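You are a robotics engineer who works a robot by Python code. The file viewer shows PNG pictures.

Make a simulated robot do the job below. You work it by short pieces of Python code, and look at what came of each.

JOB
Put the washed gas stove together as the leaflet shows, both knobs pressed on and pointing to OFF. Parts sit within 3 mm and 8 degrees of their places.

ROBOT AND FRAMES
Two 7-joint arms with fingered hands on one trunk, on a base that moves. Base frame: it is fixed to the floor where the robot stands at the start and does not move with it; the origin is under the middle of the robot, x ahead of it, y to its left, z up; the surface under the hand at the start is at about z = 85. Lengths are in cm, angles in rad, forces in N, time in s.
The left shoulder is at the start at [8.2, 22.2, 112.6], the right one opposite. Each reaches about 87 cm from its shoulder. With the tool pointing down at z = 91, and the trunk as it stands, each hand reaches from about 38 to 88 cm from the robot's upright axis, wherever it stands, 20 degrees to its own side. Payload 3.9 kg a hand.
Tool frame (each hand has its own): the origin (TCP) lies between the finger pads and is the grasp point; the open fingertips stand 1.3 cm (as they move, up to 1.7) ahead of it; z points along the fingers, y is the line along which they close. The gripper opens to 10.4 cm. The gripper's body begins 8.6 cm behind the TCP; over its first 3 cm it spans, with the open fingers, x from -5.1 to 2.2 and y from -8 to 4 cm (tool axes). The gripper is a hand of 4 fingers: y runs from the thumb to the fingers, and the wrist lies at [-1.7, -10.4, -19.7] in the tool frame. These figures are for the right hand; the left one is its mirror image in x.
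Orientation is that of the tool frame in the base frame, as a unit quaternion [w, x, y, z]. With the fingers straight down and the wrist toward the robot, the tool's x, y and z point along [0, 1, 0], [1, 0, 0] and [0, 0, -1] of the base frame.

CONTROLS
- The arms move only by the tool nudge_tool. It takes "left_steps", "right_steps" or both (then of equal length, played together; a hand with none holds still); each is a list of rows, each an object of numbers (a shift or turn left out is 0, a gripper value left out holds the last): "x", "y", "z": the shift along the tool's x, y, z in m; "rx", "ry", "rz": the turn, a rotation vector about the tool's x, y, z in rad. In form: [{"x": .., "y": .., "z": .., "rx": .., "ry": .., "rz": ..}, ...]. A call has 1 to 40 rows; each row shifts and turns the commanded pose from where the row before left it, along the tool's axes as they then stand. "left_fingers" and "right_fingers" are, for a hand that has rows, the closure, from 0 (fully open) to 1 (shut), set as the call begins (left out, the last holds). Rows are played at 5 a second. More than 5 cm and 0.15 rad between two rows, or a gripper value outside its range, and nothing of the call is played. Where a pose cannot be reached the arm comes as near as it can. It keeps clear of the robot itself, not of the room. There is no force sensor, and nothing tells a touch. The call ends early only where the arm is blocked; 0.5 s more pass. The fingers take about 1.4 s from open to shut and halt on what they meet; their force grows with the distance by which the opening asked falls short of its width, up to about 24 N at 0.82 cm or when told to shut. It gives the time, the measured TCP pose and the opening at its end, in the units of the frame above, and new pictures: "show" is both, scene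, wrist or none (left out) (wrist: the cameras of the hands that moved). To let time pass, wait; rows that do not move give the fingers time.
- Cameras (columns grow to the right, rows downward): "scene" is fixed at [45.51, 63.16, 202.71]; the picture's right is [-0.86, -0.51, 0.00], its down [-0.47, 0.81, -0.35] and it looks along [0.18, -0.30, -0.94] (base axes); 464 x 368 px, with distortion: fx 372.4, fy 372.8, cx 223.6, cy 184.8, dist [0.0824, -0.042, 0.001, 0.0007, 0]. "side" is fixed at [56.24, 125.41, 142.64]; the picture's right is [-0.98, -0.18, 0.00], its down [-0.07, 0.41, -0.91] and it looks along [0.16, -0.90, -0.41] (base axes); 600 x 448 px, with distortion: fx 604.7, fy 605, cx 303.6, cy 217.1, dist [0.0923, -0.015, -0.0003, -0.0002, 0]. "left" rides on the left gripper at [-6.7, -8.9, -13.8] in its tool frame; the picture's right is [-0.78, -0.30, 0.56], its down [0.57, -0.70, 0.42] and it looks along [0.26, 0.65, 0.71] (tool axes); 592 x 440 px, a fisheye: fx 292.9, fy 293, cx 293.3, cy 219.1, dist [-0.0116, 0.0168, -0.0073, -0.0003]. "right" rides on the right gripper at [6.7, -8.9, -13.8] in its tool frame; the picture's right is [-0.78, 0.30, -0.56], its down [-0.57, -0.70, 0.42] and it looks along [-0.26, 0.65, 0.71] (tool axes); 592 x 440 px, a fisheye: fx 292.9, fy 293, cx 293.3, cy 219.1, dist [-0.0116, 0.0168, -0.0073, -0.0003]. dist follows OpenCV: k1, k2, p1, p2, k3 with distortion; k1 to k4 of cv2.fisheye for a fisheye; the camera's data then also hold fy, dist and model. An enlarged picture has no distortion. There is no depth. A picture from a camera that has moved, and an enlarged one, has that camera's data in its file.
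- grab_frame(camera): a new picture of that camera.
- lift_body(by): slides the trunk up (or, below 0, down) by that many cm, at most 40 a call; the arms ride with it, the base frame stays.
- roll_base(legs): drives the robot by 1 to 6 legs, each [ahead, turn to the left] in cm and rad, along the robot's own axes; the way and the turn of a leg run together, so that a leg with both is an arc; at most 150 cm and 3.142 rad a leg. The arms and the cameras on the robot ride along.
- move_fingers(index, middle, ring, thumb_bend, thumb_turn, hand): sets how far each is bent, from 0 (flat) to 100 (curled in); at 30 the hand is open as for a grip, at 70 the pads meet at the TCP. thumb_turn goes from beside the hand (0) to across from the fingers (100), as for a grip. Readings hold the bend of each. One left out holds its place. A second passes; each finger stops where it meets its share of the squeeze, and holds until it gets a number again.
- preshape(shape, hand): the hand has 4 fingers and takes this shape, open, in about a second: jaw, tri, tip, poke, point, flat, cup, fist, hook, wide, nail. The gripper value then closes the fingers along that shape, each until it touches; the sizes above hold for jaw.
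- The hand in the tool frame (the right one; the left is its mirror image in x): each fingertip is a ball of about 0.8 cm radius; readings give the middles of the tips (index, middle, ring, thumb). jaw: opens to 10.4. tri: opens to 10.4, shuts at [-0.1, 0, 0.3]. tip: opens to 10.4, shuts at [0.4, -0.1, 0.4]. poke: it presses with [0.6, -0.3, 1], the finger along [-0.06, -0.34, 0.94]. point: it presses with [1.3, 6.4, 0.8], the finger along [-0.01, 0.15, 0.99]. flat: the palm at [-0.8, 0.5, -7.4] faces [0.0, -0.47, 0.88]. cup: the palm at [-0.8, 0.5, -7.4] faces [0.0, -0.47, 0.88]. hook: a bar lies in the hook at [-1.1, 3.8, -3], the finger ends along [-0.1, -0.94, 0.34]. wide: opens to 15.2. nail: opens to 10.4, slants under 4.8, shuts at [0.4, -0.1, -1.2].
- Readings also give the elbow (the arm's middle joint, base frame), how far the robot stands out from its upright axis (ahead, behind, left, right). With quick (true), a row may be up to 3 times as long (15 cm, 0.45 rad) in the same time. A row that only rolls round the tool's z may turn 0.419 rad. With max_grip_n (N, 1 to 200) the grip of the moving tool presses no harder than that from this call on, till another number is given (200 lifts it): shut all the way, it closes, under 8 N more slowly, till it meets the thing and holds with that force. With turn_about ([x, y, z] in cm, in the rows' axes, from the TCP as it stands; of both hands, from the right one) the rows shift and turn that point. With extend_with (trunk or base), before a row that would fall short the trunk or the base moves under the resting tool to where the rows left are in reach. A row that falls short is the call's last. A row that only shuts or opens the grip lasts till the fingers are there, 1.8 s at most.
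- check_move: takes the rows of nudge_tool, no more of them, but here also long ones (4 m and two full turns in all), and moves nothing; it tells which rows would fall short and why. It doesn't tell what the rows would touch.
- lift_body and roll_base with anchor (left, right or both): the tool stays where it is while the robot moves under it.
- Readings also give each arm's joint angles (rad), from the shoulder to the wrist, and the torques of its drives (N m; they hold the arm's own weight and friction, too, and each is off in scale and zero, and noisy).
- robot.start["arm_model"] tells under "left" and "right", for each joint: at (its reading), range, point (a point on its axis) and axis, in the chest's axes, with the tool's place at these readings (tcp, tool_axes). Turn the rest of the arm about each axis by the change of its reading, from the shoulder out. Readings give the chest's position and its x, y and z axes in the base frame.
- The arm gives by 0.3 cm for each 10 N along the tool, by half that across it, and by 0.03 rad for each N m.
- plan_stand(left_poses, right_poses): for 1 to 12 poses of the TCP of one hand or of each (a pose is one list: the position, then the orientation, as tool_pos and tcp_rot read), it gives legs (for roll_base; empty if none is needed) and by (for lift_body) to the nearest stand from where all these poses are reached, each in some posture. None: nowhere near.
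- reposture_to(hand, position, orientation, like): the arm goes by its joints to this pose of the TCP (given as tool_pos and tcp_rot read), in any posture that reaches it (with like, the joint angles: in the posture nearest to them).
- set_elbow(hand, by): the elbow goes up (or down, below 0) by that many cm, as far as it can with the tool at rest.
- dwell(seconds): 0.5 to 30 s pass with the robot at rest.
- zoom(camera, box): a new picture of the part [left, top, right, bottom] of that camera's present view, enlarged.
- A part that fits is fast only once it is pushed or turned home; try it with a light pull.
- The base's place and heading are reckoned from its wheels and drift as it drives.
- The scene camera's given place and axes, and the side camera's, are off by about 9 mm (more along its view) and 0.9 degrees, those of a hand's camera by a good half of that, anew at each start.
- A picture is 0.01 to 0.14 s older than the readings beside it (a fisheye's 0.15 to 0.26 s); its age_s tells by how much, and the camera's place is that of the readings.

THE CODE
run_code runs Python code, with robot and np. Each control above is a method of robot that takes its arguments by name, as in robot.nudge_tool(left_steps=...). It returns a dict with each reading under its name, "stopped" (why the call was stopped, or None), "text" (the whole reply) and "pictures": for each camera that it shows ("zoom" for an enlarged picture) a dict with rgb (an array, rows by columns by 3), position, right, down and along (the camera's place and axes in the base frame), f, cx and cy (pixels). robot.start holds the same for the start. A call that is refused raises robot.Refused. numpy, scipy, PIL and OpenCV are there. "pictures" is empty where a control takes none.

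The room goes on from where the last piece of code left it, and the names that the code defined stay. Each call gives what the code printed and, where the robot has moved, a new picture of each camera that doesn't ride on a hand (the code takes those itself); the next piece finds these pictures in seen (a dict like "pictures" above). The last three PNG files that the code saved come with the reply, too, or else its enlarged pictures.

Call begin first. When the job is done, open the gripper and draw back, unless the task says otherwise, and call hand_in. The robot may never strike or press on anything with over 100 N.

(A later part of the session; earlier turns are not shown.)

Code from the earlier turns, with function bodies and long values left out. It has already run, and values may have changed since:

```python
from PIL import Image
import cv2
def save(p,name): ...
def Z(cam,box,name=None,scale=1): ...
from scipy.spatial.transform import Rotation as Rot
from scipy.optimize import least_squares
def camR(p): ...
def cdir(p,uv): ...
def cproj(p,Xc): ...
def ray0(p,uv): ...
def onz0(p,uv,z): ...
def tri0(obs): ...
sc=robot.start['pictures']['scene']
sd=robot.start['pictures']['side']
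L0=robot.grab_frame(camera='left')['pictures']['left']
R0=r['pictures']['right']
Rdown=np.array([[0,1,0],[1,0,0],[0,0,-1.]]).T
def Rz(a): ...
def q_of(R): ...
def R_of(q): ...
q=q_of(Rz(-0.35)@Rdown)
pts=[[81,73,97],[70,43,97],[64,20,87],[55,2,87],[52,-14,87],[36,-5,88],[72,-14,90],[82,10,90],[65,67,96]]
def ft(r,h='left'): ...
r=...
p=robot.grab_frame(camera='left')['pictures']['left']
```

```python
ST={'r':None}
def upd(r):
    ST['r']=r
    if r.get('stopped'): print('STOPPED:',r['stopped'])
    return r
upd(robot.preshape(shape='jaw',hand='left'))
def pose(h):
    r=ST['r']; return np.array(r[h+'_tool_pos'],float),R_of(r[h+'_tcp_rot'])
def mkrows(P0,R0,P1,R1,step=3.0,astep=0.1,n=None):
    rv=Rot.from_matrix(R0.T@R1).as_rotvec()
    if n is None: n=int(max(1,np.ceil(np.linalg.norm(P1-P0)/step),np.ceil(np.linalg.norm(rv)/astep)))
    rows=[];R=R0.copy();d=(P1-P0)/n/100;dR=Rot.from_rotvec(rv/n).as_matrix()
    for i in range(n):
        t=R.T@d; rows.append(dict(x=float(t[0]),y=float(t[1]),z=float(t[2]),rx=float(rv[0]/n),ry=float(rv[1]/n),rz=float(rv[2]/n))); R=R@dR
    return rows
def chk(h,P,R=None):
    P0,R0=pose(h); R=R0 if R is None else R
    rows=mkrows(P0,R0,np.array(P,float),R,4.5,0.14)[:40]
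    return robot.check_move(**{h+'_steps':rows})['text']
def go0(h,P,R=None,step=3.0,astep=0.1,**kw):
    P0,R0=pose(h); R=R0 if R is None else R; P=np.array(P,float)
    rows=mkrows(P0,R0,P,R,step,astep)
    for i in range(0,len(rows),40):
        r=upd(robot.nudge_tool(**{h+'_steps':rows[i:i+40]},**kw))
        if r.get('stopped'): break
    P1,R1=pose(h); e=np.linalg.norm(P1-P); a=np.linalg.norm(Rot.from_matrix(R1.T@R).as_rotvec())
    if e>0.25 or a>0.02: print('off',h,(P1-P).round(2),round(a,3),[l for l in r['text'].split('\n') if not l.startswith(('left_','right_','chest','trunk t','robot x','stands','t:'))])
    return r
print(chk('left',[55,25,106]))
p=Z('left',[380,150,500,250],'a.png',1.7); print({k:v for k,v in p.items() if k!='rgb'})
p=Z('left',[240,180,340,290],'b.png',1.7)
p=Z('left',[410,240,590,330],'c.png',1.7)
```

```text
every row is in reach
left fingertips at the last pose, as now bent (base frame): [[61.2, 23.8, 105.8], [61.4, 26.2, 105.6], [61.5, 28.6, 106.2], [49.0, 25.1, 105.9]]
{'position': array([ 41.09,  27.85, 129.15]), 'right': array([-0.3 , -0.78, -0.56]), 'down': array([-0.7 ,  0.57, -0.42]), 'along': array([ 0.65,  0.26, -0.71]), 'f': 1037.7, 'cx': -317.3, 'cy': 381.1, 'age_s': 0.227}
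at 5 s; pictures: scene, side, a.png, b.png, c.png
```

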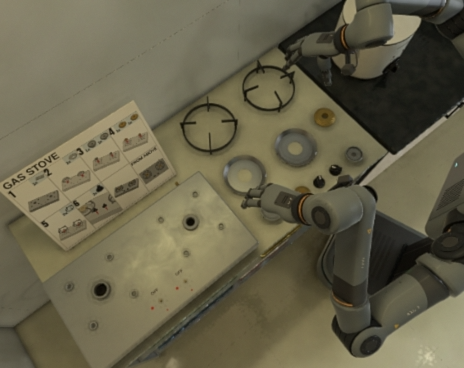

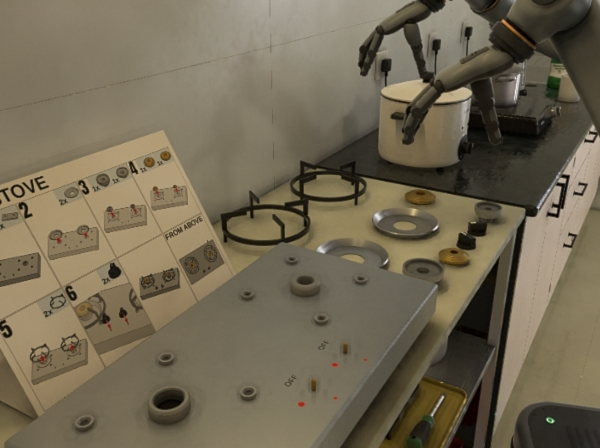

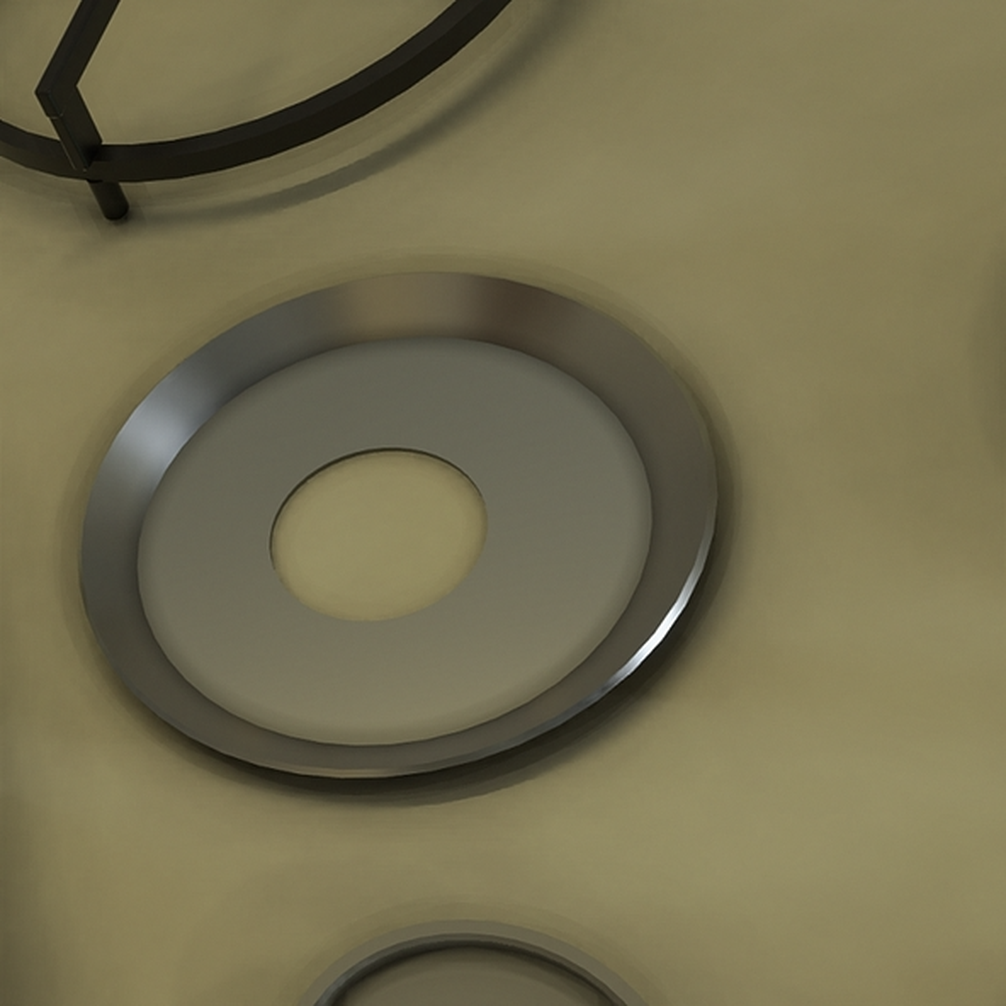

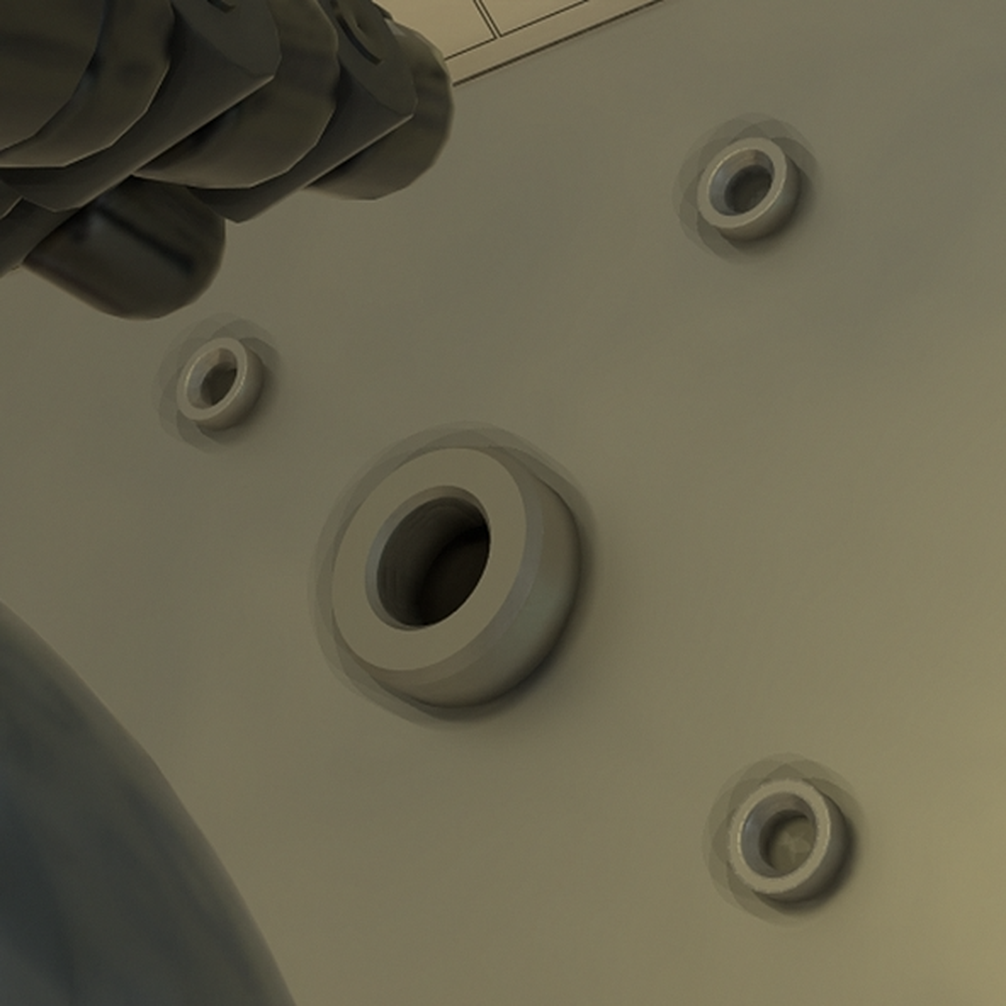

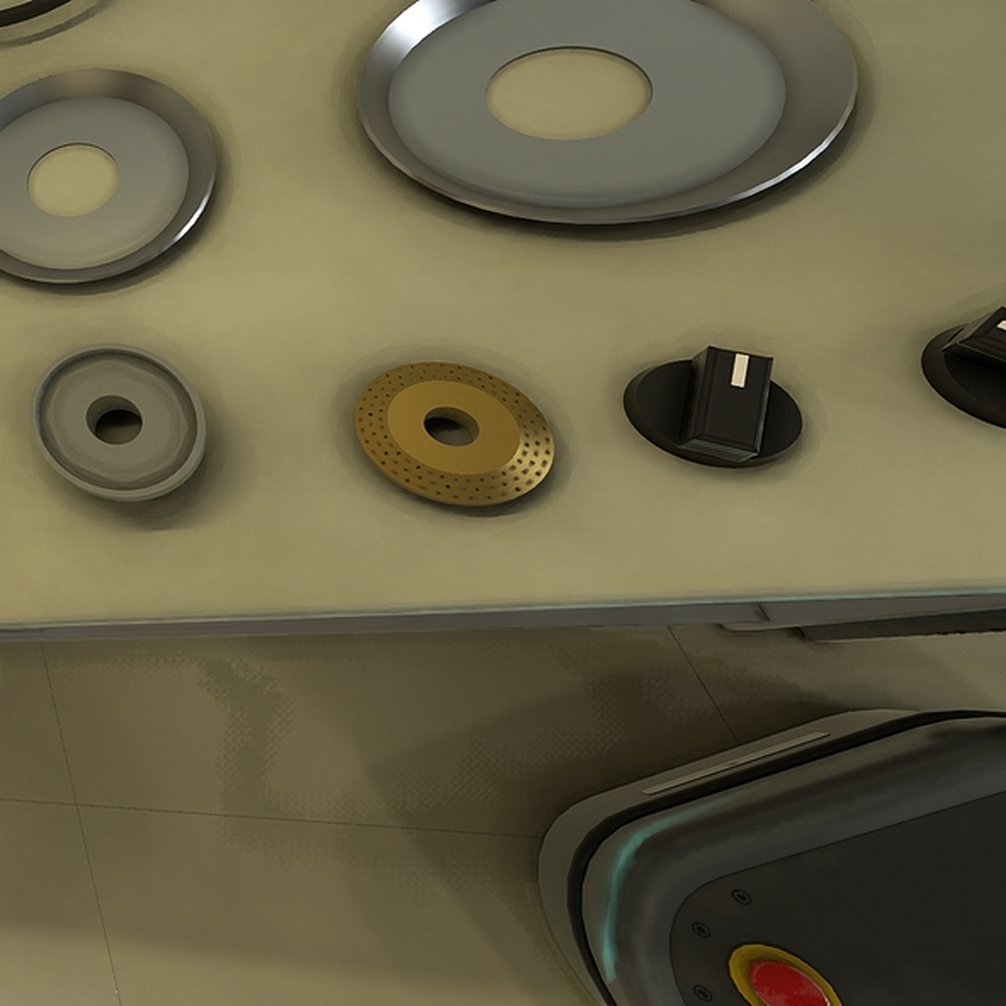

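```python
from scipy.ndimage import map_coordinates, gaussian_filter
CAL={c:np.zeros(6) for c in ('scene','side','left','right')}
BASE={'T':np.zeros(3)}   # reported base frame -> world (x,y,theta)
def W_of(P,T=None):
    T=BASE['T'] if T is None else T; return np.array(P,float)@Rz(T[2]).T+[T[0],T[1],0]
def B_of(P,T=None):
    T=BASE['T'] if T is None else T; return (np.array(P,float)-[T[0],T[1],0])@Rz(T[2])
def cam(p,cal=None,T=None):
    c=(CAL if cal is None else cal)[p['cam']]; R=p['R0']
    o=np.array(p['position'],float)+R@c[:3]; R=R@Rot.from_rotvec(c[3:]).as_matrix()
    if p['cam'] in('left','right'):
        T=p['T'] if T is None else T
        o=W_of(o,T); R=Rz(T[2])@R
    return o,R
def tag(p,c):
    p['cam']=c;p['R0']=camR(p);p['T']=BASE['T'].copy(); return p
def grab(c): return tag(robot.grab_frame(camera=c)['pictures'][c],c)
def proj(p,X,**k):
    o,R=cam(p,**k); return cproj(p,(np.atleast_2d(X)-o)@R)
def rays(p,uv,**k):
    o,R=cam(p,**k); return o,cdir(p,uv)@R.T
def onz(p,uv,z,**k):
    o,d=rays(p,uv,**k); return o+d*((z-o[2])/d[:,2])[:,None]
def tri(obs):
    A=np.zeros((3,3));b=np.zeros(3);L=[]
    for p,uv in obs:
        o,d=rays(p,uv);d=d[0];M=np.eye(3)-np.outer(d,d);A+=M;b+=M@o;L.append((M,o))
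    X=np.linalg.solve(A,b); return X,[round(float(np.linalg.norm(M@(X-o))),2) for M,o in L]
def look(c,X,rad,full=None,name=None,scale=1.6):
    f=grab(c) if full is None else full
    o,R=cam(f); X=np.array(X,float); Xc=(X-o)@R
    if Xc[2]<0.3*np.linalg.norm(Xc): return None
    uv=proj(f,X)[0]; H,Wd=f['rgb'].shape[:2]
    if not(4<uv[0]<Wd-4 and 4<uv[1]<H-4): return None
    s=max(f['f']*rad/np.linalg.norm(Xc),8)
    box=[int(max(0,uv[0]-s)),int(max(0,uv[1]-s)),int(min(Wd,uv[0]+s+1)),int(min(H,uv[1]+s+1))]
    p=tag(robot.zoom(camera=c,box=box)['pictures']['zoom'],c)
    if name: show(p,name,scale=scale)
    return p
def circ(C,r,n=90,N=None):
    a=np.linspace(0,2*np.pi,n,endpoint=False); P=np.c_[np.cos(a),np.sin(a),0*a]*r
    if N is not None: P=P@N.T
    return P+np.array(C,float)
def show(p,name=None,curves=(),pts=(),scale=1.6):
    im=cv2.resize(p['rgb'],None,fx=scale,fy=scale,interpolation=cv2.INTER_CUBIC)
    cols=[(255,0,0),(0,255,0),(0,160,255),(255,0,255),(255,255,0),(0,255,255)]
    for i,cu in enumerate(curves):
        for u in (proj(p,cu)+0.5)*scale-0.5:
            if abs(u).max()<1e4: cv2.circle(im,(int(round(u[0])),int(round(u[1]))),1,cols[i%6],-1)
    for u in pts:
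        u=(np.array(u)+0.5)*scale-0.5; cv2.circle(im,(int(round(u[0])),int(round(u[1]))),1,(255,255,255),-1)
    if name: Image.fromarray(im).save(name)
    return im
def sheet(ims,name,cols=3,w=400):
    rows=(len(ims)+cols-1)//cols; S=np.zeros((rows*w,cols*w,3),np.uint8)
    for i,im in enumerate(ims):
        s=w/max(im.shape[:2]); im=cv2.resize(im,None,fx=s,fy=s,interpolation=cv2.INTER_AREA)[:w,:w]
        S[(i//cols)*w:(i//cols)*w+im.shape[0],(i%cols)*w:(i%cols)*w+im.shape[1]]=im
    Image.fromarray(S).save(name)
def grads(p,s=1.0):
    k=('g',s)
    if k not in p:
        I=np.log(p['rgb'].astype(np.float32)+20)
        p[k]=(gaussian_filter(I,(s,s,0),order=(0,1,0)),gaussian_filter(I,(s,s,0),order=(1,0,0)))
    return p[k]
def gnorm(p,uv,nn,s=1.0):
    gx,gy=grads(p,s); sh=uv.shape[:-1]; c=[uv[...,1].ravel(),uv[...,0].ravel()]; nn=np.broadcast_to(nn,uv.shape).reshape(-1,2)
    G=np.stack([map_coordinates(gx[...,k],c,order=1)*nn[:,0]+map_coordinates(gy[...,k],c,order=1)*nn[:,1] for k in range(3)],-1)
    return np.linalg.norm(G,axis=-1).reshape(sh)
def curve_n(uv):
    t=np.roll(uv,-1,0)-np.roll(uv,1,0); t/=np.linalg.norm(t,axis=1)[:,None]; return np.c_[t[:,1],-t[:,0]]
def edges(p,uv,nn,w):
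    s=np.arange(-w,w+0.01,0.25); G=gnorm(p,uv[:,None]+nn[:,None]*s[None,:,None],nn[:,None])
    k=(G*(1-0.4*(s/w)**2)).argmax(1); g=G[np.arange(len(k)),k]; ok=(k>0)&(k<len(s)-1)&(g>0.008)
    return (uv+nn*s[k][:,None])[ok]
def fitcirc(p,C,r,search=1.2,rs=(1.0,),free_r=True):
    C=np.array(C,float); best=(-1,)
    for sres,st in ((search,max(search/12,0.04)),):
        o,R=cam(p); pxcm=p['f']/((C-o)@R)[2]; sg=max(1.0,round(st*pxcm*0.7))
        g=np.arange(-sres,sres+1e-6,st)*pxcm; D=np.stack(np.meshgrid(g,g),-1).reshape(-1,2)
        for k in rs:
            uv=proj(p,circ(C,r*k,60)); nn=curve_n(uv)
            G=gnorm(p,uv[None]+D[:,None],nn[None],sg); S=np.sqrt(np.minimum(G,0.05/sg)).mean(1); i=S.argmax()
            if S[i]>best[0]: best=(S[i],D[i],r*k)
    C=onz(p,proj(p,C)+best[1],C[2])[0]; r=best[2]
    for w in (max(3,st*pxcm*1.3),2.5,2):
        uv=proj(p,circ(C,r,120)); E=edges(p,uv,curve_n(uv),w)
        if len(E)<15: return None
        Q=onz(p,E,C[2])[:,:2]
        f=lambda x:(np.linalg.norm(Q-x[:2],axis=1)-(x[2] if free_r else r))*pxcm
        s=least_squares(f,[C[0],C[1],r],loss='cauchy',f_scale=0.5); C=np.r_[s.x[:2],C[2]]; r=s.x[2] if free_r else r
    inl=np.abs(s.fun)<0.9
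    return dict(C=C,r=r,q=inl.sum()/120,E=E[inl],p=p,uv=proj(p,C)[0])
FE={'t1':([64.4,19.7,85.1],2.55),'t2':([55.2,1.9,85.1],2.55),'cB':([51.7,-13.8,87],2.2),'cS':([46.2,16.2,86.8],1.8),'bR':([70.3,43.6,94],2.05)}
ims=[]
for c in ('left','right','scene','side'):
    f=grab(c)
    for k,(C,r) in FE.items():
        p=look(c,C,r+2.5,f)
        if p is None: continue
        o=fitcirc(p,C,r,2.5,rs=(0.9,0.95,1,1.05,1.1))
        if o: print(c,k,o['C'],round(o['r'],2),round(o['q'],2)); ims.append(show(p,curves=[circ(o['C'],o['r'])],scale=1))
sheet(ims,'a.png',5,280)
```

```text
left t1 [65.46 19.91 85.1 ] 2.48 0.78
left t2 [55.61  2.22 85.1 ] 2.43 0.73
left cS [45.8  16.35 86.8 ] 1.89 1.0
left bR [70.47 44.39 94.  ] 2.22 1.0
right t1 [66.64 19.67 85.1 ] 2.54 1.0
right t2 [56.39  1.73 85.1 ] 2.46 0.97
right cB [ 52.72 -11.08  87.  ] 1.97 0.49
right cS [46.72 16.2  86.8 ] 1.92 0.96
right bR [71.98 44.55 94.  ] 2.25 0.94
scene t1 [63.14 19.03 85.1 ] 2.47 0.78
scene t2 [52.96  1.3  85.1 ] 2.48 0.98
scene cB [ 50.74 -11.38  87.  ] 2.38 0.42
scene cS [44.13 14.54 86.8 ] 1.68 0.49
scene bR [68.62 43.61 94.  ] 2.26 0.72
side t1 [67.37 14.91 85.1 ] 2.21 0.35
side t2 [55.94  1.08 85.1 ] 2.37 0.39
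side cB [53.11 -7.41 87.  ] 2.01 0.43
side cS [46.69 20.92 86.8 ] 1.57 0.45
side bR [69.65 47.   94.  ] 2.28 0.34
at 5 s; pictures: a.png
```

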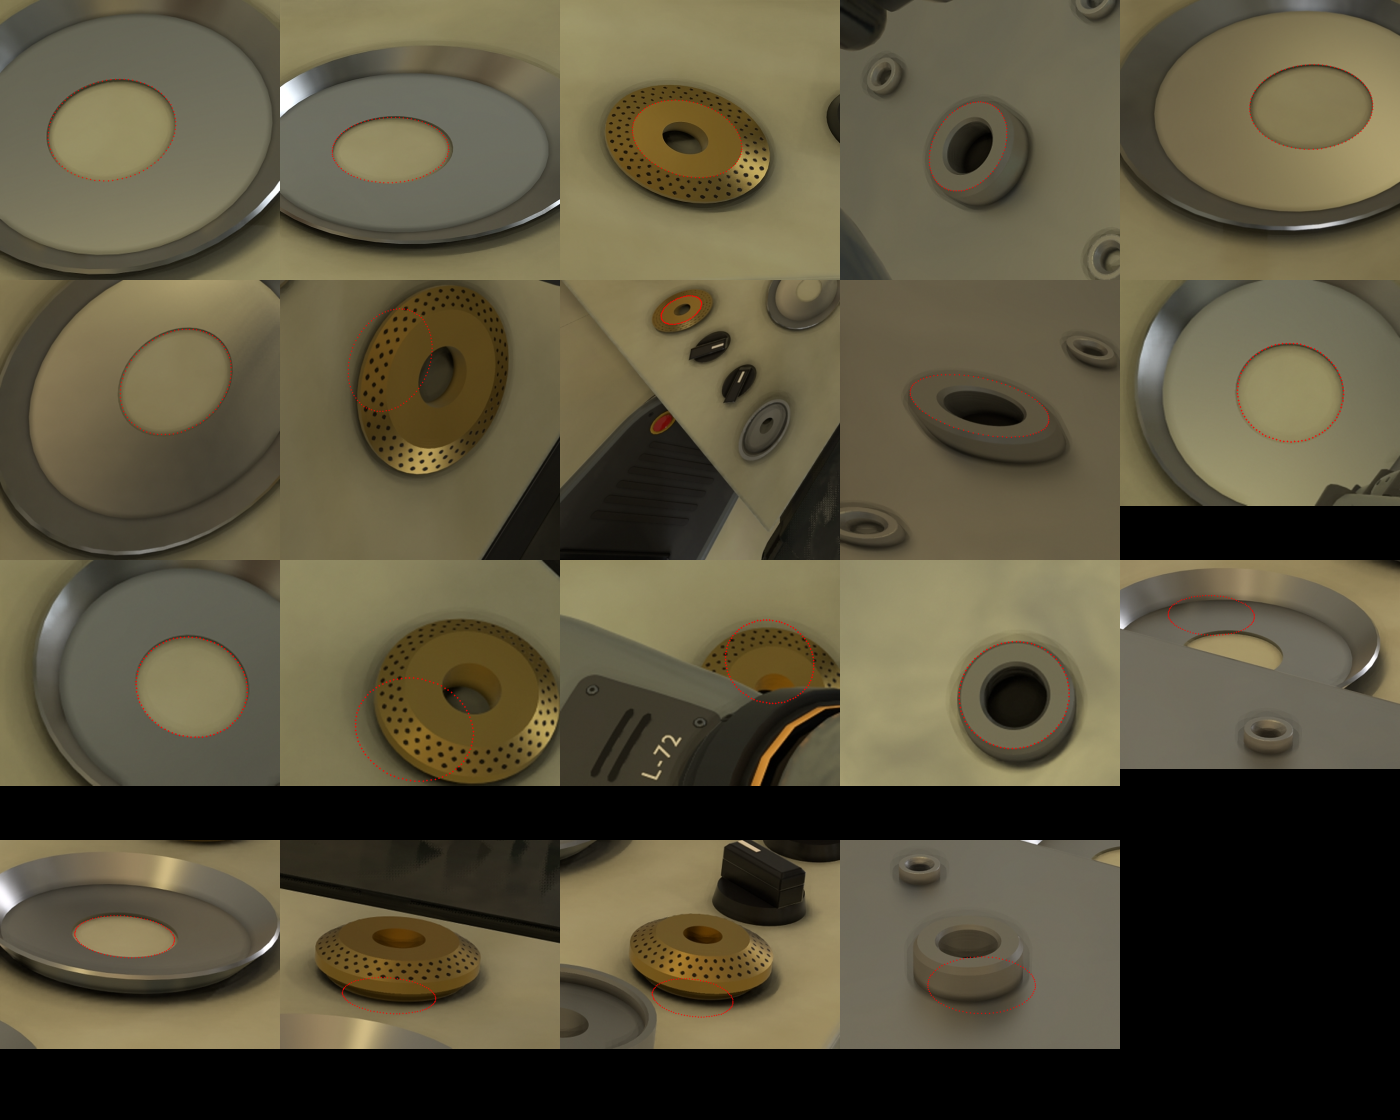

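```python
FE={'t1':([65.3,19.8,85.1],2.5),'t2':([55.4,2.0,85.1],2.5),'cB':([52.5,-12.8,87.2],2.4),'cS':([45.8,16.3,86.8],1.9),'bR':([70.4,44.3,94.2],2.23),'bL':([81.5,73,94.2],2.23)}
VIEWS=[]
def collect(c,extra=True):
    f=grab(c); V=dict(cam=c,full=f,z={},read=ST['r'])
    for k,(C,r) in FE.items():
        p=look(c,C,r+2.8,f)
        if p is not None: V['z'][k]=p
    p=look(c,[62,64,92.5],10,f)
    if p is not None: V['z']['dots']=p
    VIEWS.append(V); return V
def Rt(yaw,pitch=0,roll=0): return Rz(yaw)@Rot.from_euler('y',pitch).as_matrix()@Rot.from_euler('x',roll).as_matrix()@Rdown
collect('left');collect('right')
for P,R in [([57,32,108],Rt(-0.45)),([58,42,109],Rt(0.45)),([52,56,112],Rt(0.9)),([56,66,110],Rt(0.3)),([56,50,122],Rt(0.2,0.0,0.35)),([58,30,122],Rt(0.3,0.3,0.3)),([52,32,112],Rt(0,-0.4,0.0))]:
    t=chk('left',P,R)
    if not t.startswith('every'): print(P,t[:300]); continue
    go0('left',P,R); upd(robot.dwell(seconds=0.5)); collect('left')
sheet([V['full']['rgb'] for V in VIEWS],'a.png',3,450)
```

```text
off left [ 0.14 -0.12 -0.21] 0.005 ["left joints allow a turn about the tool's z of: [1.571, -3.142]"]
off left [0.02 0.28 0.18] 0.009 ["left joints allow a turn about the tool's z of: [2.094, -2.269]"]
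off left [0.44 0.29 0.02] 0.004 ["left joints allow a turn about the tool's z of: [1.92, -0.698]"]
off left [-0.18 -0.27 -0.08] 0.003 ["left joints allow a turn about the tool's z of: [0.524, -1.745]"]
off left [-0.09 -0.32 -0.14] 0.007 ["left joints allow a turn about the tool's z of: [1.396, -1.222]"]
at 32 s; pictures: scene, side, a.png
```

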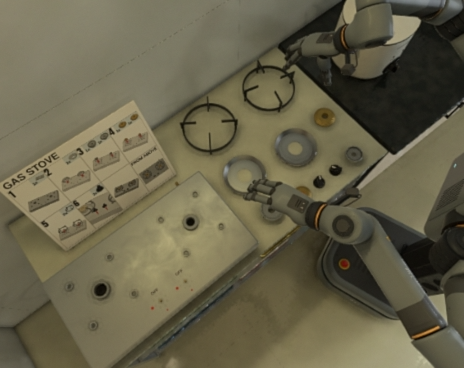

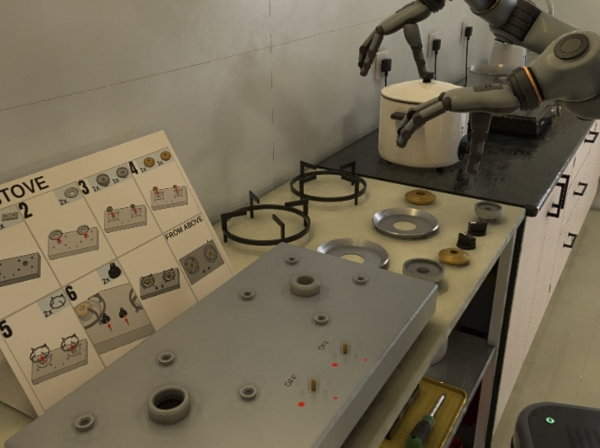

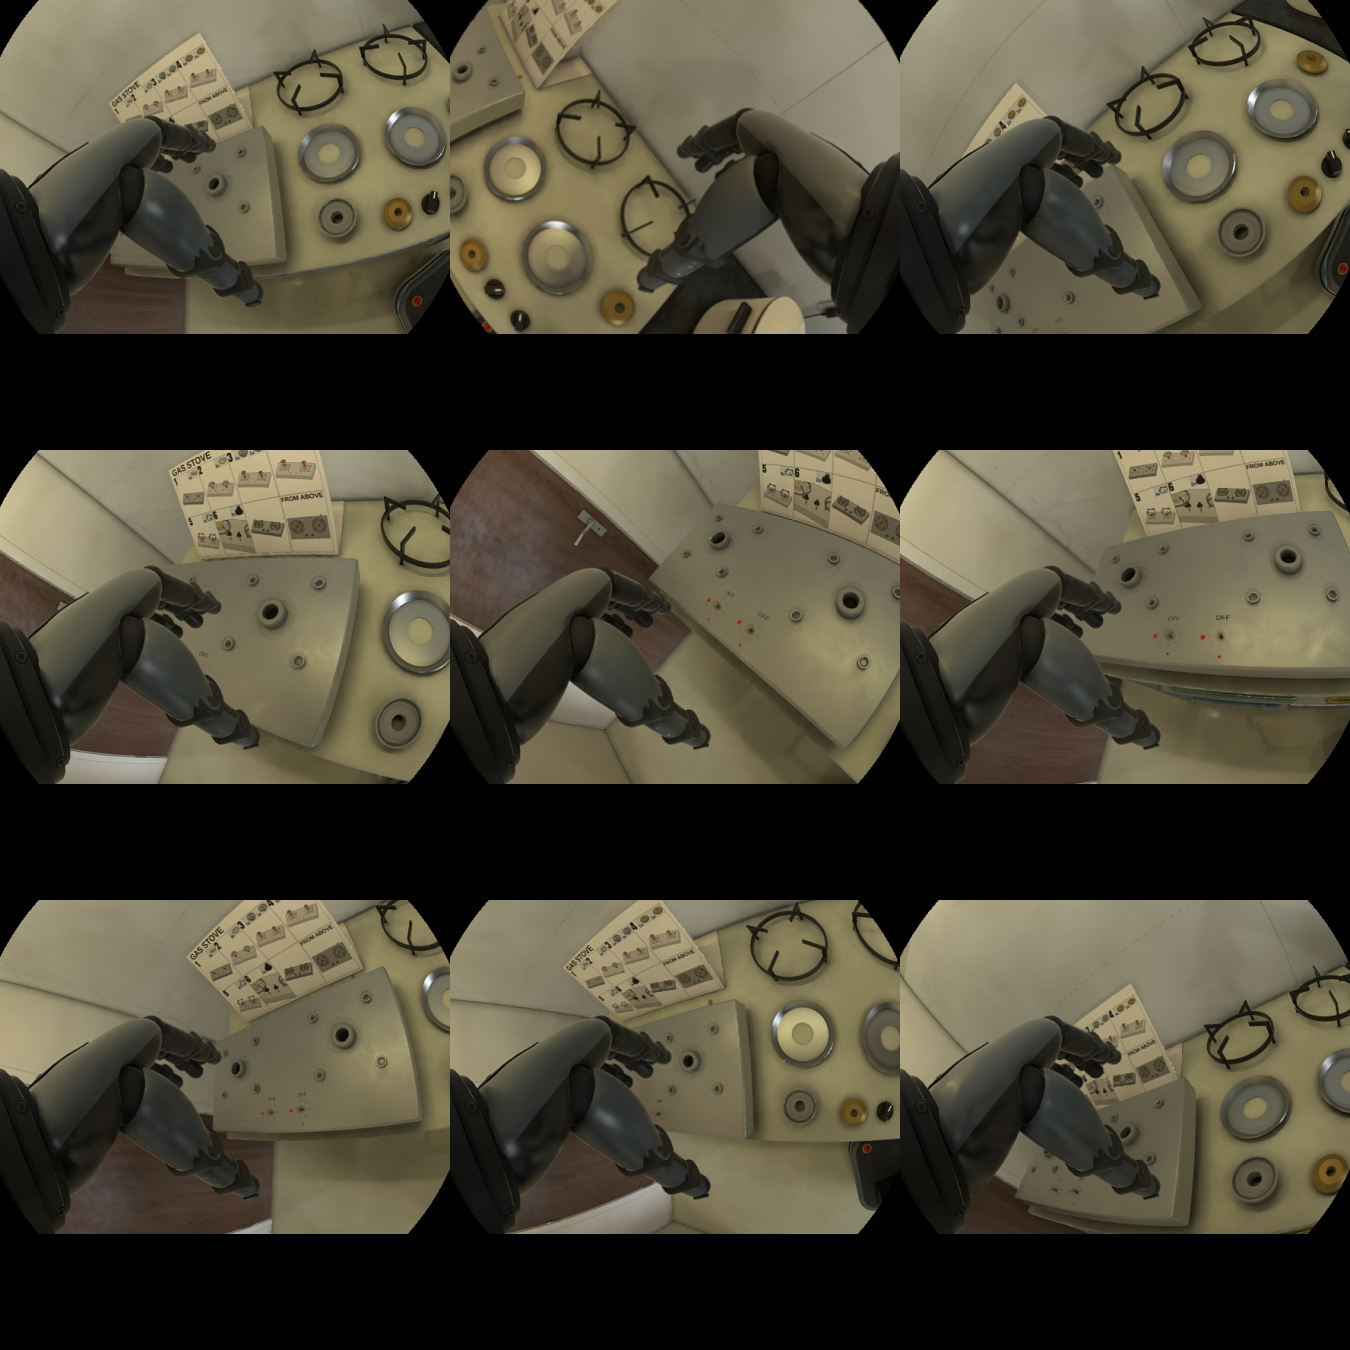

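```python
go0('left',[38,58,118],Rt(0.3)); upd(robot.dwell(seconds=0.5)); collect('left')
for P,R in [([58,-5,110],Rt(0.0)),([58,8,110],Rt(0.5)),([60,14,112],Rt(0.0)),([62,8,116],Rt(-0.4)),([55,-12,112],Rt(0.4,0,-0.2)),([58,-5,122],Rt(0.0,0.25,-0.3)),([50,-14,116],Rt(0.0,-0.2,0))]:
    t=chk('right',P,R)
    if not t.startswith('every'): print(P,t[:300]); continue
    go0('right',P,R); upd(robot.dwell(seconds=0.5)); collect('right')
collect('scene');collect('side')
sheet([V['full']['rgb'] for V in VIEWS[9:]],'a.png',4,350)
```

```text
off right [-0.41  0.27 -0.14] 0.006 ["right joints allow a turn about the tool's z of: [0.524, -1.047]"]
at 68 s; pictures: scene, side, a.png
```

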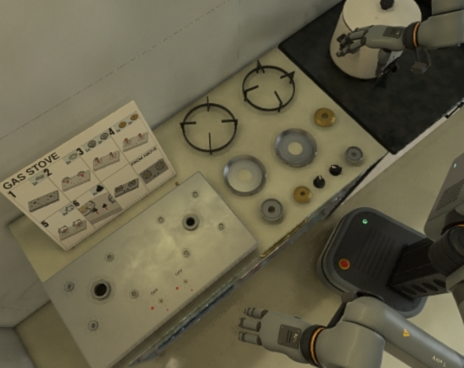

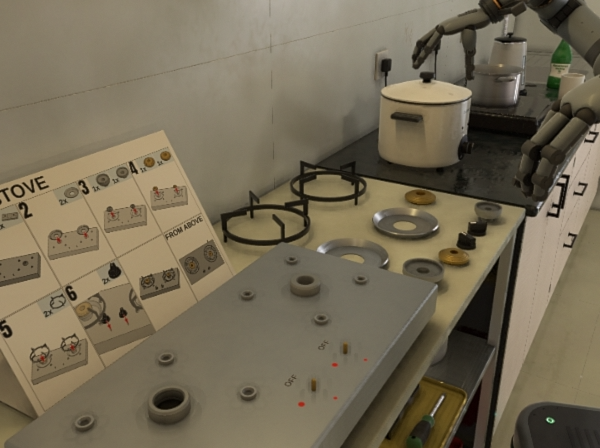

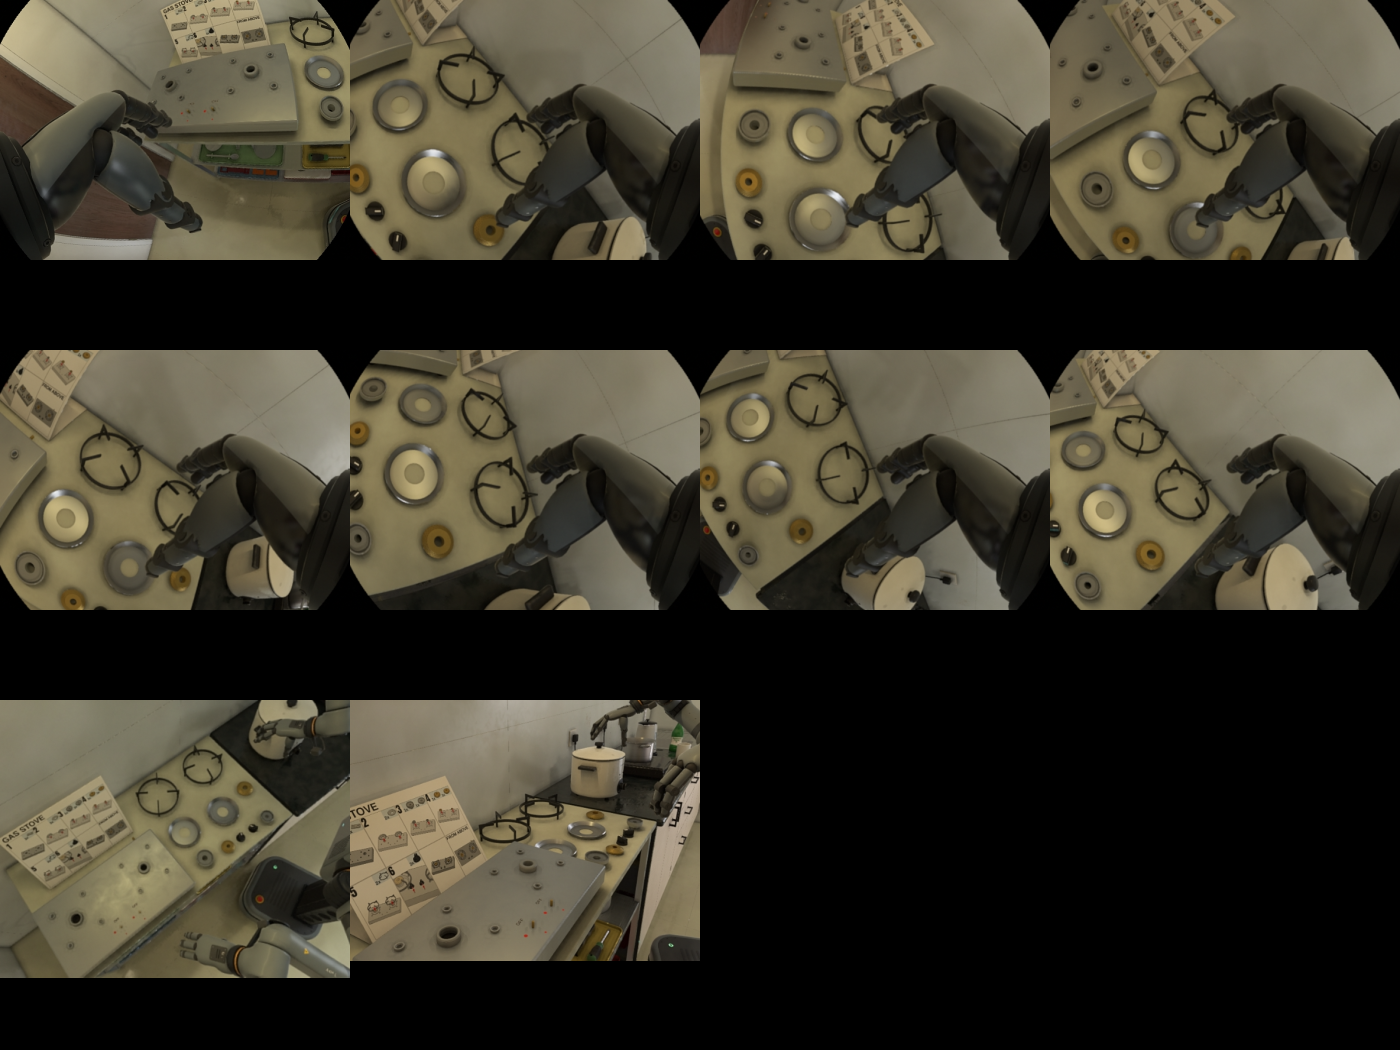

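```python
def reddots(p):
    I=p['rgb'].astype(float); m=(I[...,0]-I[...,1])/(I[...,0]+I[...,1]+1)
    n,lab,stt,cen=cv2.connectedComponentsWithStats((m>0.36).astype(np.uint8)); out=[]
    for i in range(1,n):
        x,y,w,h,a=stt[i]
        if a<12 or x==0 or y==0 or x+w>=m.shape[1] or y+h>=m.shape[0]: continue
        if m[lab==i].max()<0.5 or I[...,0][lab==i].mean()<60: continue
        out.append((cen[i],a))
    return out
V=VIEWS[5]; D=reddots(V['z']['dots']); print([(onz(V['z']['dots'],c,92.5)[0],a) for c,a in D])
DOT={}
X=sorted([onz(V['z']['dots'],c,92.5)[0] for c,a in D],key=lambda x:x[1])
for i,x in enumerate(X): DOT['d%d'%i]=x
def getobs(search,rs):
    O=[]
    for vi,V in enumerate(VIEWS):
        for k,p in V['z'].items():
            if k=='dots':
                for c,a in reddots(p):
                    x=onz(p,c,DOT['d0'][2])[0]; kk=min(DOT,key=lambda j:np.linalg.norm(DOT[j]-x))
                    if np.linalg.norm(DOT[kk]-x)<max(search,1): O.append(dict(v=vi,k=kk,p=p,uv=c,q=1,r=0))
            else:
                o=fitcirc(p,*FE[k],search,rs=rs)
                if o and o['q']>0.6: o.update(v=vi,k=k); O.append(o)
    return O
OBS=getobs(2.6,(0.96,1,1.04))
print(len(OBS))
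def BA(OBS,fs=0.002):
    ks=sorted({o['k'] for o in OBS}); X0=np.array([FE[k][0] if k in FE else DOT[k] for k in ks],float); cs=list(CAL)
    def un(x): return {c:x[6*i:6*i+6] for i,c in enumerate(cs)},dict(zip(ks,x[24:].reshape(-1,3)))
    def f(x):
        cal,X=un(x); e=[(proj(o['p'],X[o['k']],cal=cal)[0]-o['uv'])/o['p']['f']/fs for o in OBS]
        return np.r_[np.ravel(e),np.ravel([cal[c]/np.r_[[1.0]*3,[0.016]*3] for c in cs])*0.5]
    s=least_squares(f,np.r_[np.ravel([CAL[c] for c in cs]),X0.ravel()],loss='cauchy',x_scale='jac')
    cal,X=un(s.x); CAL.update(cal)
    for k in ks:
        if k in FE: FE[k]=(X[k],FE[k][1])
        else: DOT[k]=X[k]
    e=s.fun[:2*len(OBS)].reshape(-1,2)*fs*1000
    for vi in range(len(VIEWS)): print(vi,VIEWS[vi]['cam'],[(o['k'],*e[i].round(1).tolist()) for i,o in enumerate(OBS) if o['v']==vi])
    for c in cs: print(c,CAL[c][:3],CAL[c][3:]*1000)
    print(X)
BA(OBS,0.004)
```

```text
[(array([66.42, 69.91, 92.5 ]), np.int32(187)), (array([63.47, 62.02, 92.5 ]), np.int32(292)), (array([62.61, 68.17, 92.5 ]), np.int32(86)), (array([59.66, 60.28, 92.5 ]), np.int32(141))]
88
0 left [('t1', 5.1, 0.5), ('t2', 9.3, -0.3), ('cS', 2.0, -0.8), ('d2', 2.8, -1.4)]
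1 right [('t1', -33.6, 23.0), ('t2', -25.1, 25.1), ('cS', -47.7, 37.9), ('bR', -93.7, -59.1)]
2 left [('t1', 9.6, -2.9), ('t2', 13.0, -4.3), ('cS', 8.3, -3.0)]
3 left [('t1', -1.0, 9.5), ('bR', -3.6, 1.9)]
4 left [('bR', -17.0, -4.4), ('d3', -2.2, -1.4), ('d2', -2.2, -1.5), ('d1', -3.1, -2.0), ('d0', -3.2, -2.6)]
5 left [('bR', -4.6, 1.8), ('d3', -0.0, -0.0), ('d1', -0.0, -0.0), ('d2', -0.0, -0.0), ('d0', -0.0, -0.0)]
6 left [('bR', 1.5, 5.6), ('d1', 4.9, 2.9), ('d3', 4.1, 2.7), ('d2', 4.5, 3.1), ('d0', 5.6, 3.5)]
7 left [('t1', 4.9, 6.1), ('t2', 10.0, 6.3), ('cS', -0.4, 1.7), ('bR', 1.3, 2.7), ('d1', 4.4, -0.3), ('d0', 4.5, -0.1)]
8 left [('t1', 3.2, 4.3), ('cS', -1.5, 8.3), ('d1', -0.5, -0.1), ('d3', -0.9, 0.2), ('d2', -1.0, 0.6), ('d0', -0.6, 0.7)]
9 left [('t1', 7.8, -3.3), ('bR', -0.7, -3.3), ('d1', 2.1, -2.0), ('d3', 1.6, -1.5), ('d0', 2.6, -2.0), ('d2', 1.8, -1.5)]
10 right [('t1', -43.3, 18.8), ('t2', -31.4, 21.2), ('cS', -67.7, 35.6), ('bR', -116.6, -101.2)]
11 right [('t1', -25.7, 8.2), ('t2', -22.5, 11.8), ('cS', -33.5, 14.3), ('d2', -42.5, 2.7), ('d3', -47.7, -1.2), ('d1', -39.6, 5.4), ('d0', -41.8, 5.2)]
12 right [('t1', -26.8, 18.5), ('t2', -20.3, 14.4), ('cS', -30.7, 27.2)]
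13 right [('t1', -25.0, 29.8), ('t2', -14.6, 22.6), ('cS', -24.2, 42.8)]
14 right [('t1', -34.4, 2.1), ('t2', -31.4, 9.2), ('cB', -22.6, -17.9), ('cS', -58.6, 2.8)]
15 right [('t1', -46.1, 12.2), ('t2', -34.3, 14.9), ('cB', -29.6, -1.1), ('cS', -63.7, 20.1)]
16 right [('t1', -46.5, 18.7), ('t2', -35.4, 22.9), ('cB', -34.7, -2.8)]
17 scene [('t1', -17.5, -3.6), ('t2', -19.3, -3.9), ('cB', -18.2, -17.5), ('cS', -20.5, -4.8), ('bR', -16.9, -3.0), ('bL', 6.2, -1.7), ('d1', -15.4, -5.1), ('d0', -15.4, -5.6), ('d3', -14.9, -4.7), ('d2', -14.9, -5.1)]
18 side [('d0', 2.3, 3.9), ('d1', 2.5, 3.8), ('d2', 2.4, 4.0), ('d3', 2.5, 3.8)]
scene [-0. -0.  0.] [ 0. -0.  0.]
side [ 0.  0. -0.] [-0.  0. -0.]
left [ 0.  0. -0.] [0. 0. 0.]
right [-0.  0. -0.] [-0. -0. -0.]
{'bL': array([80.38, 72.45, 90.64]), 'bR': array([70.4, 44.3, 94.2]), 'cB': array([ 52.5, -12.8,  87.2]), 'cS': array([45.8, 16.3, 86.8]), 'd0': array([59.66, 60.28, 92.5 ]), 'd1': array([63.47, 62.02, 92.5 ]), 'd2': array([62.61, 68.17, 92.5 ]), 'd3': array([66.42, 69.91, 92.5 ]), 't1': array([65.3, 19.8, 85.1]), 't2': array([55.4,  2. , 85.1])}
at 68 s; pictures: none, as the robot has not moved
```

```python
def aerr(p,X,dc,**k):
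    o,R=cam(p,**k); v=(X-o)@R; v=v/np.linalg.norm(v); return (v-dc)
def BA(OBS,fs=0.002,verbose=True):
    ks=sorted({o['k'] for o in OBS}); X0=np.array([FE[k][0] if k in FE else DOT[k] for k in ks],float); cs=list(CAL)
    for o in OBS: o['dc']=cdir(o['p'],o['uv'])[0]
    sc_=np.r_[1,1,1,.01,.01,.01]
    def un(x): return {c:x[6*i:6*i+6]*sc_ for i,c in enumerate(cs)},dict(zip(ks,x[24:].reshape(-1,3)))
    def f(x):
        cal,X=un(x); e=[aerr(o['p'],X[o['k']],o['dc'],cal=cal)/fs for o in OBS]
        return np.r_[np.ravel(e),np.ravel([cal[c]/np.r_[[1.0]*3,[0.016]*3] for c in cs])*0.5]
    x=np.r_[np.ravel([CAL[c]/sc_ for c in cs]),X0.ravel()]
    for loss in ('linear','soft_l1','cauchy'):
        s=least_squares(f,x,loss=loss,max_nfev=25); x=s.x
    cal,X=un(s.x); CAL.update(cal)
    for k in ks:
        if k in FE: FE[k]=(X[k],FE[k][1])
        else: DOT[k]=X[k]
    e=s.fun[:3*len(OBS)].reshape(-1,3)*fs*1000
    if verbose:
      for vi in range(len(VIEWS)): print(vi,VIEWS[vi]['cam'],[(o['k'],*e[i,:2].round(1).tolist()) for i,o in enumerate(OBS) if o['v']==vi])
    for c in cs: print(c,CAL[c][:3],CAL[c][3:]*1000)
    print(X)
BA(OBS,0.003)
```

```text
0 left [('t1', 0.1, -1.8), ('t2', -0.5, -0.7), ('cS', 0.3, -1.1), ('d2', -0.2, -0.7)]
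1 right [('t1', 1.7, 1.7), ('t2', 1.5, 2.1), ('cS', 1.6, 1.7), ('bR', 5.8, -27.8)]
2 left [('t1', 0.5, -4.2), ('t2', -1.1, -1.3), ('cS', -0.7, -2.8)]
3 left [('t1', -0.8, 2.6), ('bR', 3.2, 0.5)]
4 left [('bR', -0.2, -0.7), ('d3', 1.4, -0.2), ('d2', 1.0, 0.2), ('d1', 0.8, -0.1), ('d0', 0.9, -0.3)]
5 left [('bR', -0.6, 0.5), ('d3', -0.4, -0.5), ('d1', -0.9, 0.0), ('d2', -0.5, -0.1), ('d0', -1.0, -0.2)]
6 left [('bR', 0.6, 1.9), ('d1', 0.5, 1.8), ('d3', 0.4, 1.0), ('d2', 0.4, 1.8), ('d0', 0.7, 2.2)]
7 left [('t1', 1.1, 1.4), ('t2', 0.9, 1.4), ('cS', 0.5, 0.2), ('bR', 0.3, 0.2), ('d1', 0.1, -0.3), ('d0', 0.2, 0.2)]
8 left [('t1', -1.1, 0.6), ('cS', -1.0, 1.7), ('d1', -0.2, 0.1), ('d3', -0.0, 0.2), ('d2', -0.2, 0.6), ('d0', 0.0, 0.5)]
9 left [('t1', -1.0, -1.0), ('bR', -0.4, -2.6), ('d1', -0.2, -1.0), ('d3', -0.6, -0.9), ('d0', 0.1, -0.9), ('d2', -0.5, -0.6)]
10 right [('t1', -0.8, 0.1), ('t2', -1.3, -0.6), ('cS', -0.3, -0.2), ('bR', 11.0, -30.2)]
11 right [('t1', -0.0, -0.4), ('t2', -0.8, 0.4), ('cS', -1.3, -0.0), ('d2', 0.6, -0.0), ('d3', -1.8, 0.5), ('d1', 0.1, 0.3), ('d0', 0.5, -0.3)]
12 right [('t1', -1.3, -0.4), ('t2', -2.5, -1.6), ('cS', -2.3, -1.6)]
13 right [('t1', 1.6, 0.0), ('t2', 1.4, 0.1), ('cS', 1.6, 0.9)]
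14 right [('t1', 2.3, -1.8), ('t2', 1.4, -0.1), ('cB', 1.0, -0.7), ('cS', 0.5, -0.0)]
15 right [('t1', -0.7, -0.1), ('t2', -1.3, -1.0), ('cB', -1.0, -0.6), ('cS', -0.7, -0.0)]
16 right [('t1', -0.1, 1.7), ('t2', 0.2, 1.9), ('cB', 0.0, 1.3)]
17 scene [('t1', -1.0, 0.3), ('t2', -1.1, 0.3), ('cB', 4.2, -13.8), ('cS', -1.0, 0.5), ('bR', 0.3, -0.1), ('bL', -0.0, 0.0), ('d1', 0.2, -0.0), ('d0', 0.3, -0.1), ('d3', -0.1, -0.1), ('d2', 0.3, 0.0)]
18 side [('d0', 0.1, -0.1), ('d1', 0.3, -0.1), ('d2', -0.0, 0.0), ('d3', -0.4, 0.2)]
scene [-0.39  0.17  0.32] [  8.97 -15.36  -2.99]
side [-0.2   0.06 -0.25] [-0.7   0.42  1.5 ]
left [-0.17 -0.36  0.02] [0.35 6.87 0.15]
right [0.1  0.3  0.19] [ -0.72 -13.97  -9.39]
{'bL': array([ 3311.85,   941.34, -9623.23]), 'bR': array([70.78, 43.94, 94.22]), 'cB': array([ 52.47, -14.03,  86.78]), 'cS': array([46.  , 15.9 , 86.62]), 'd0': array([60.  , 60.15, 92.51]), 'd1': array([63.84, 61.88, 92.49]), 'd2': array([62.98, 68.06, 92.46]), 'd3': array([66.86, 69.81, 92.42]), 't1': array([65.79, 19.48, 85.05]), 't2': array([55.79,  1.59, 85.02])}
at 68 s; pictures: none, as the robot has not moved
```

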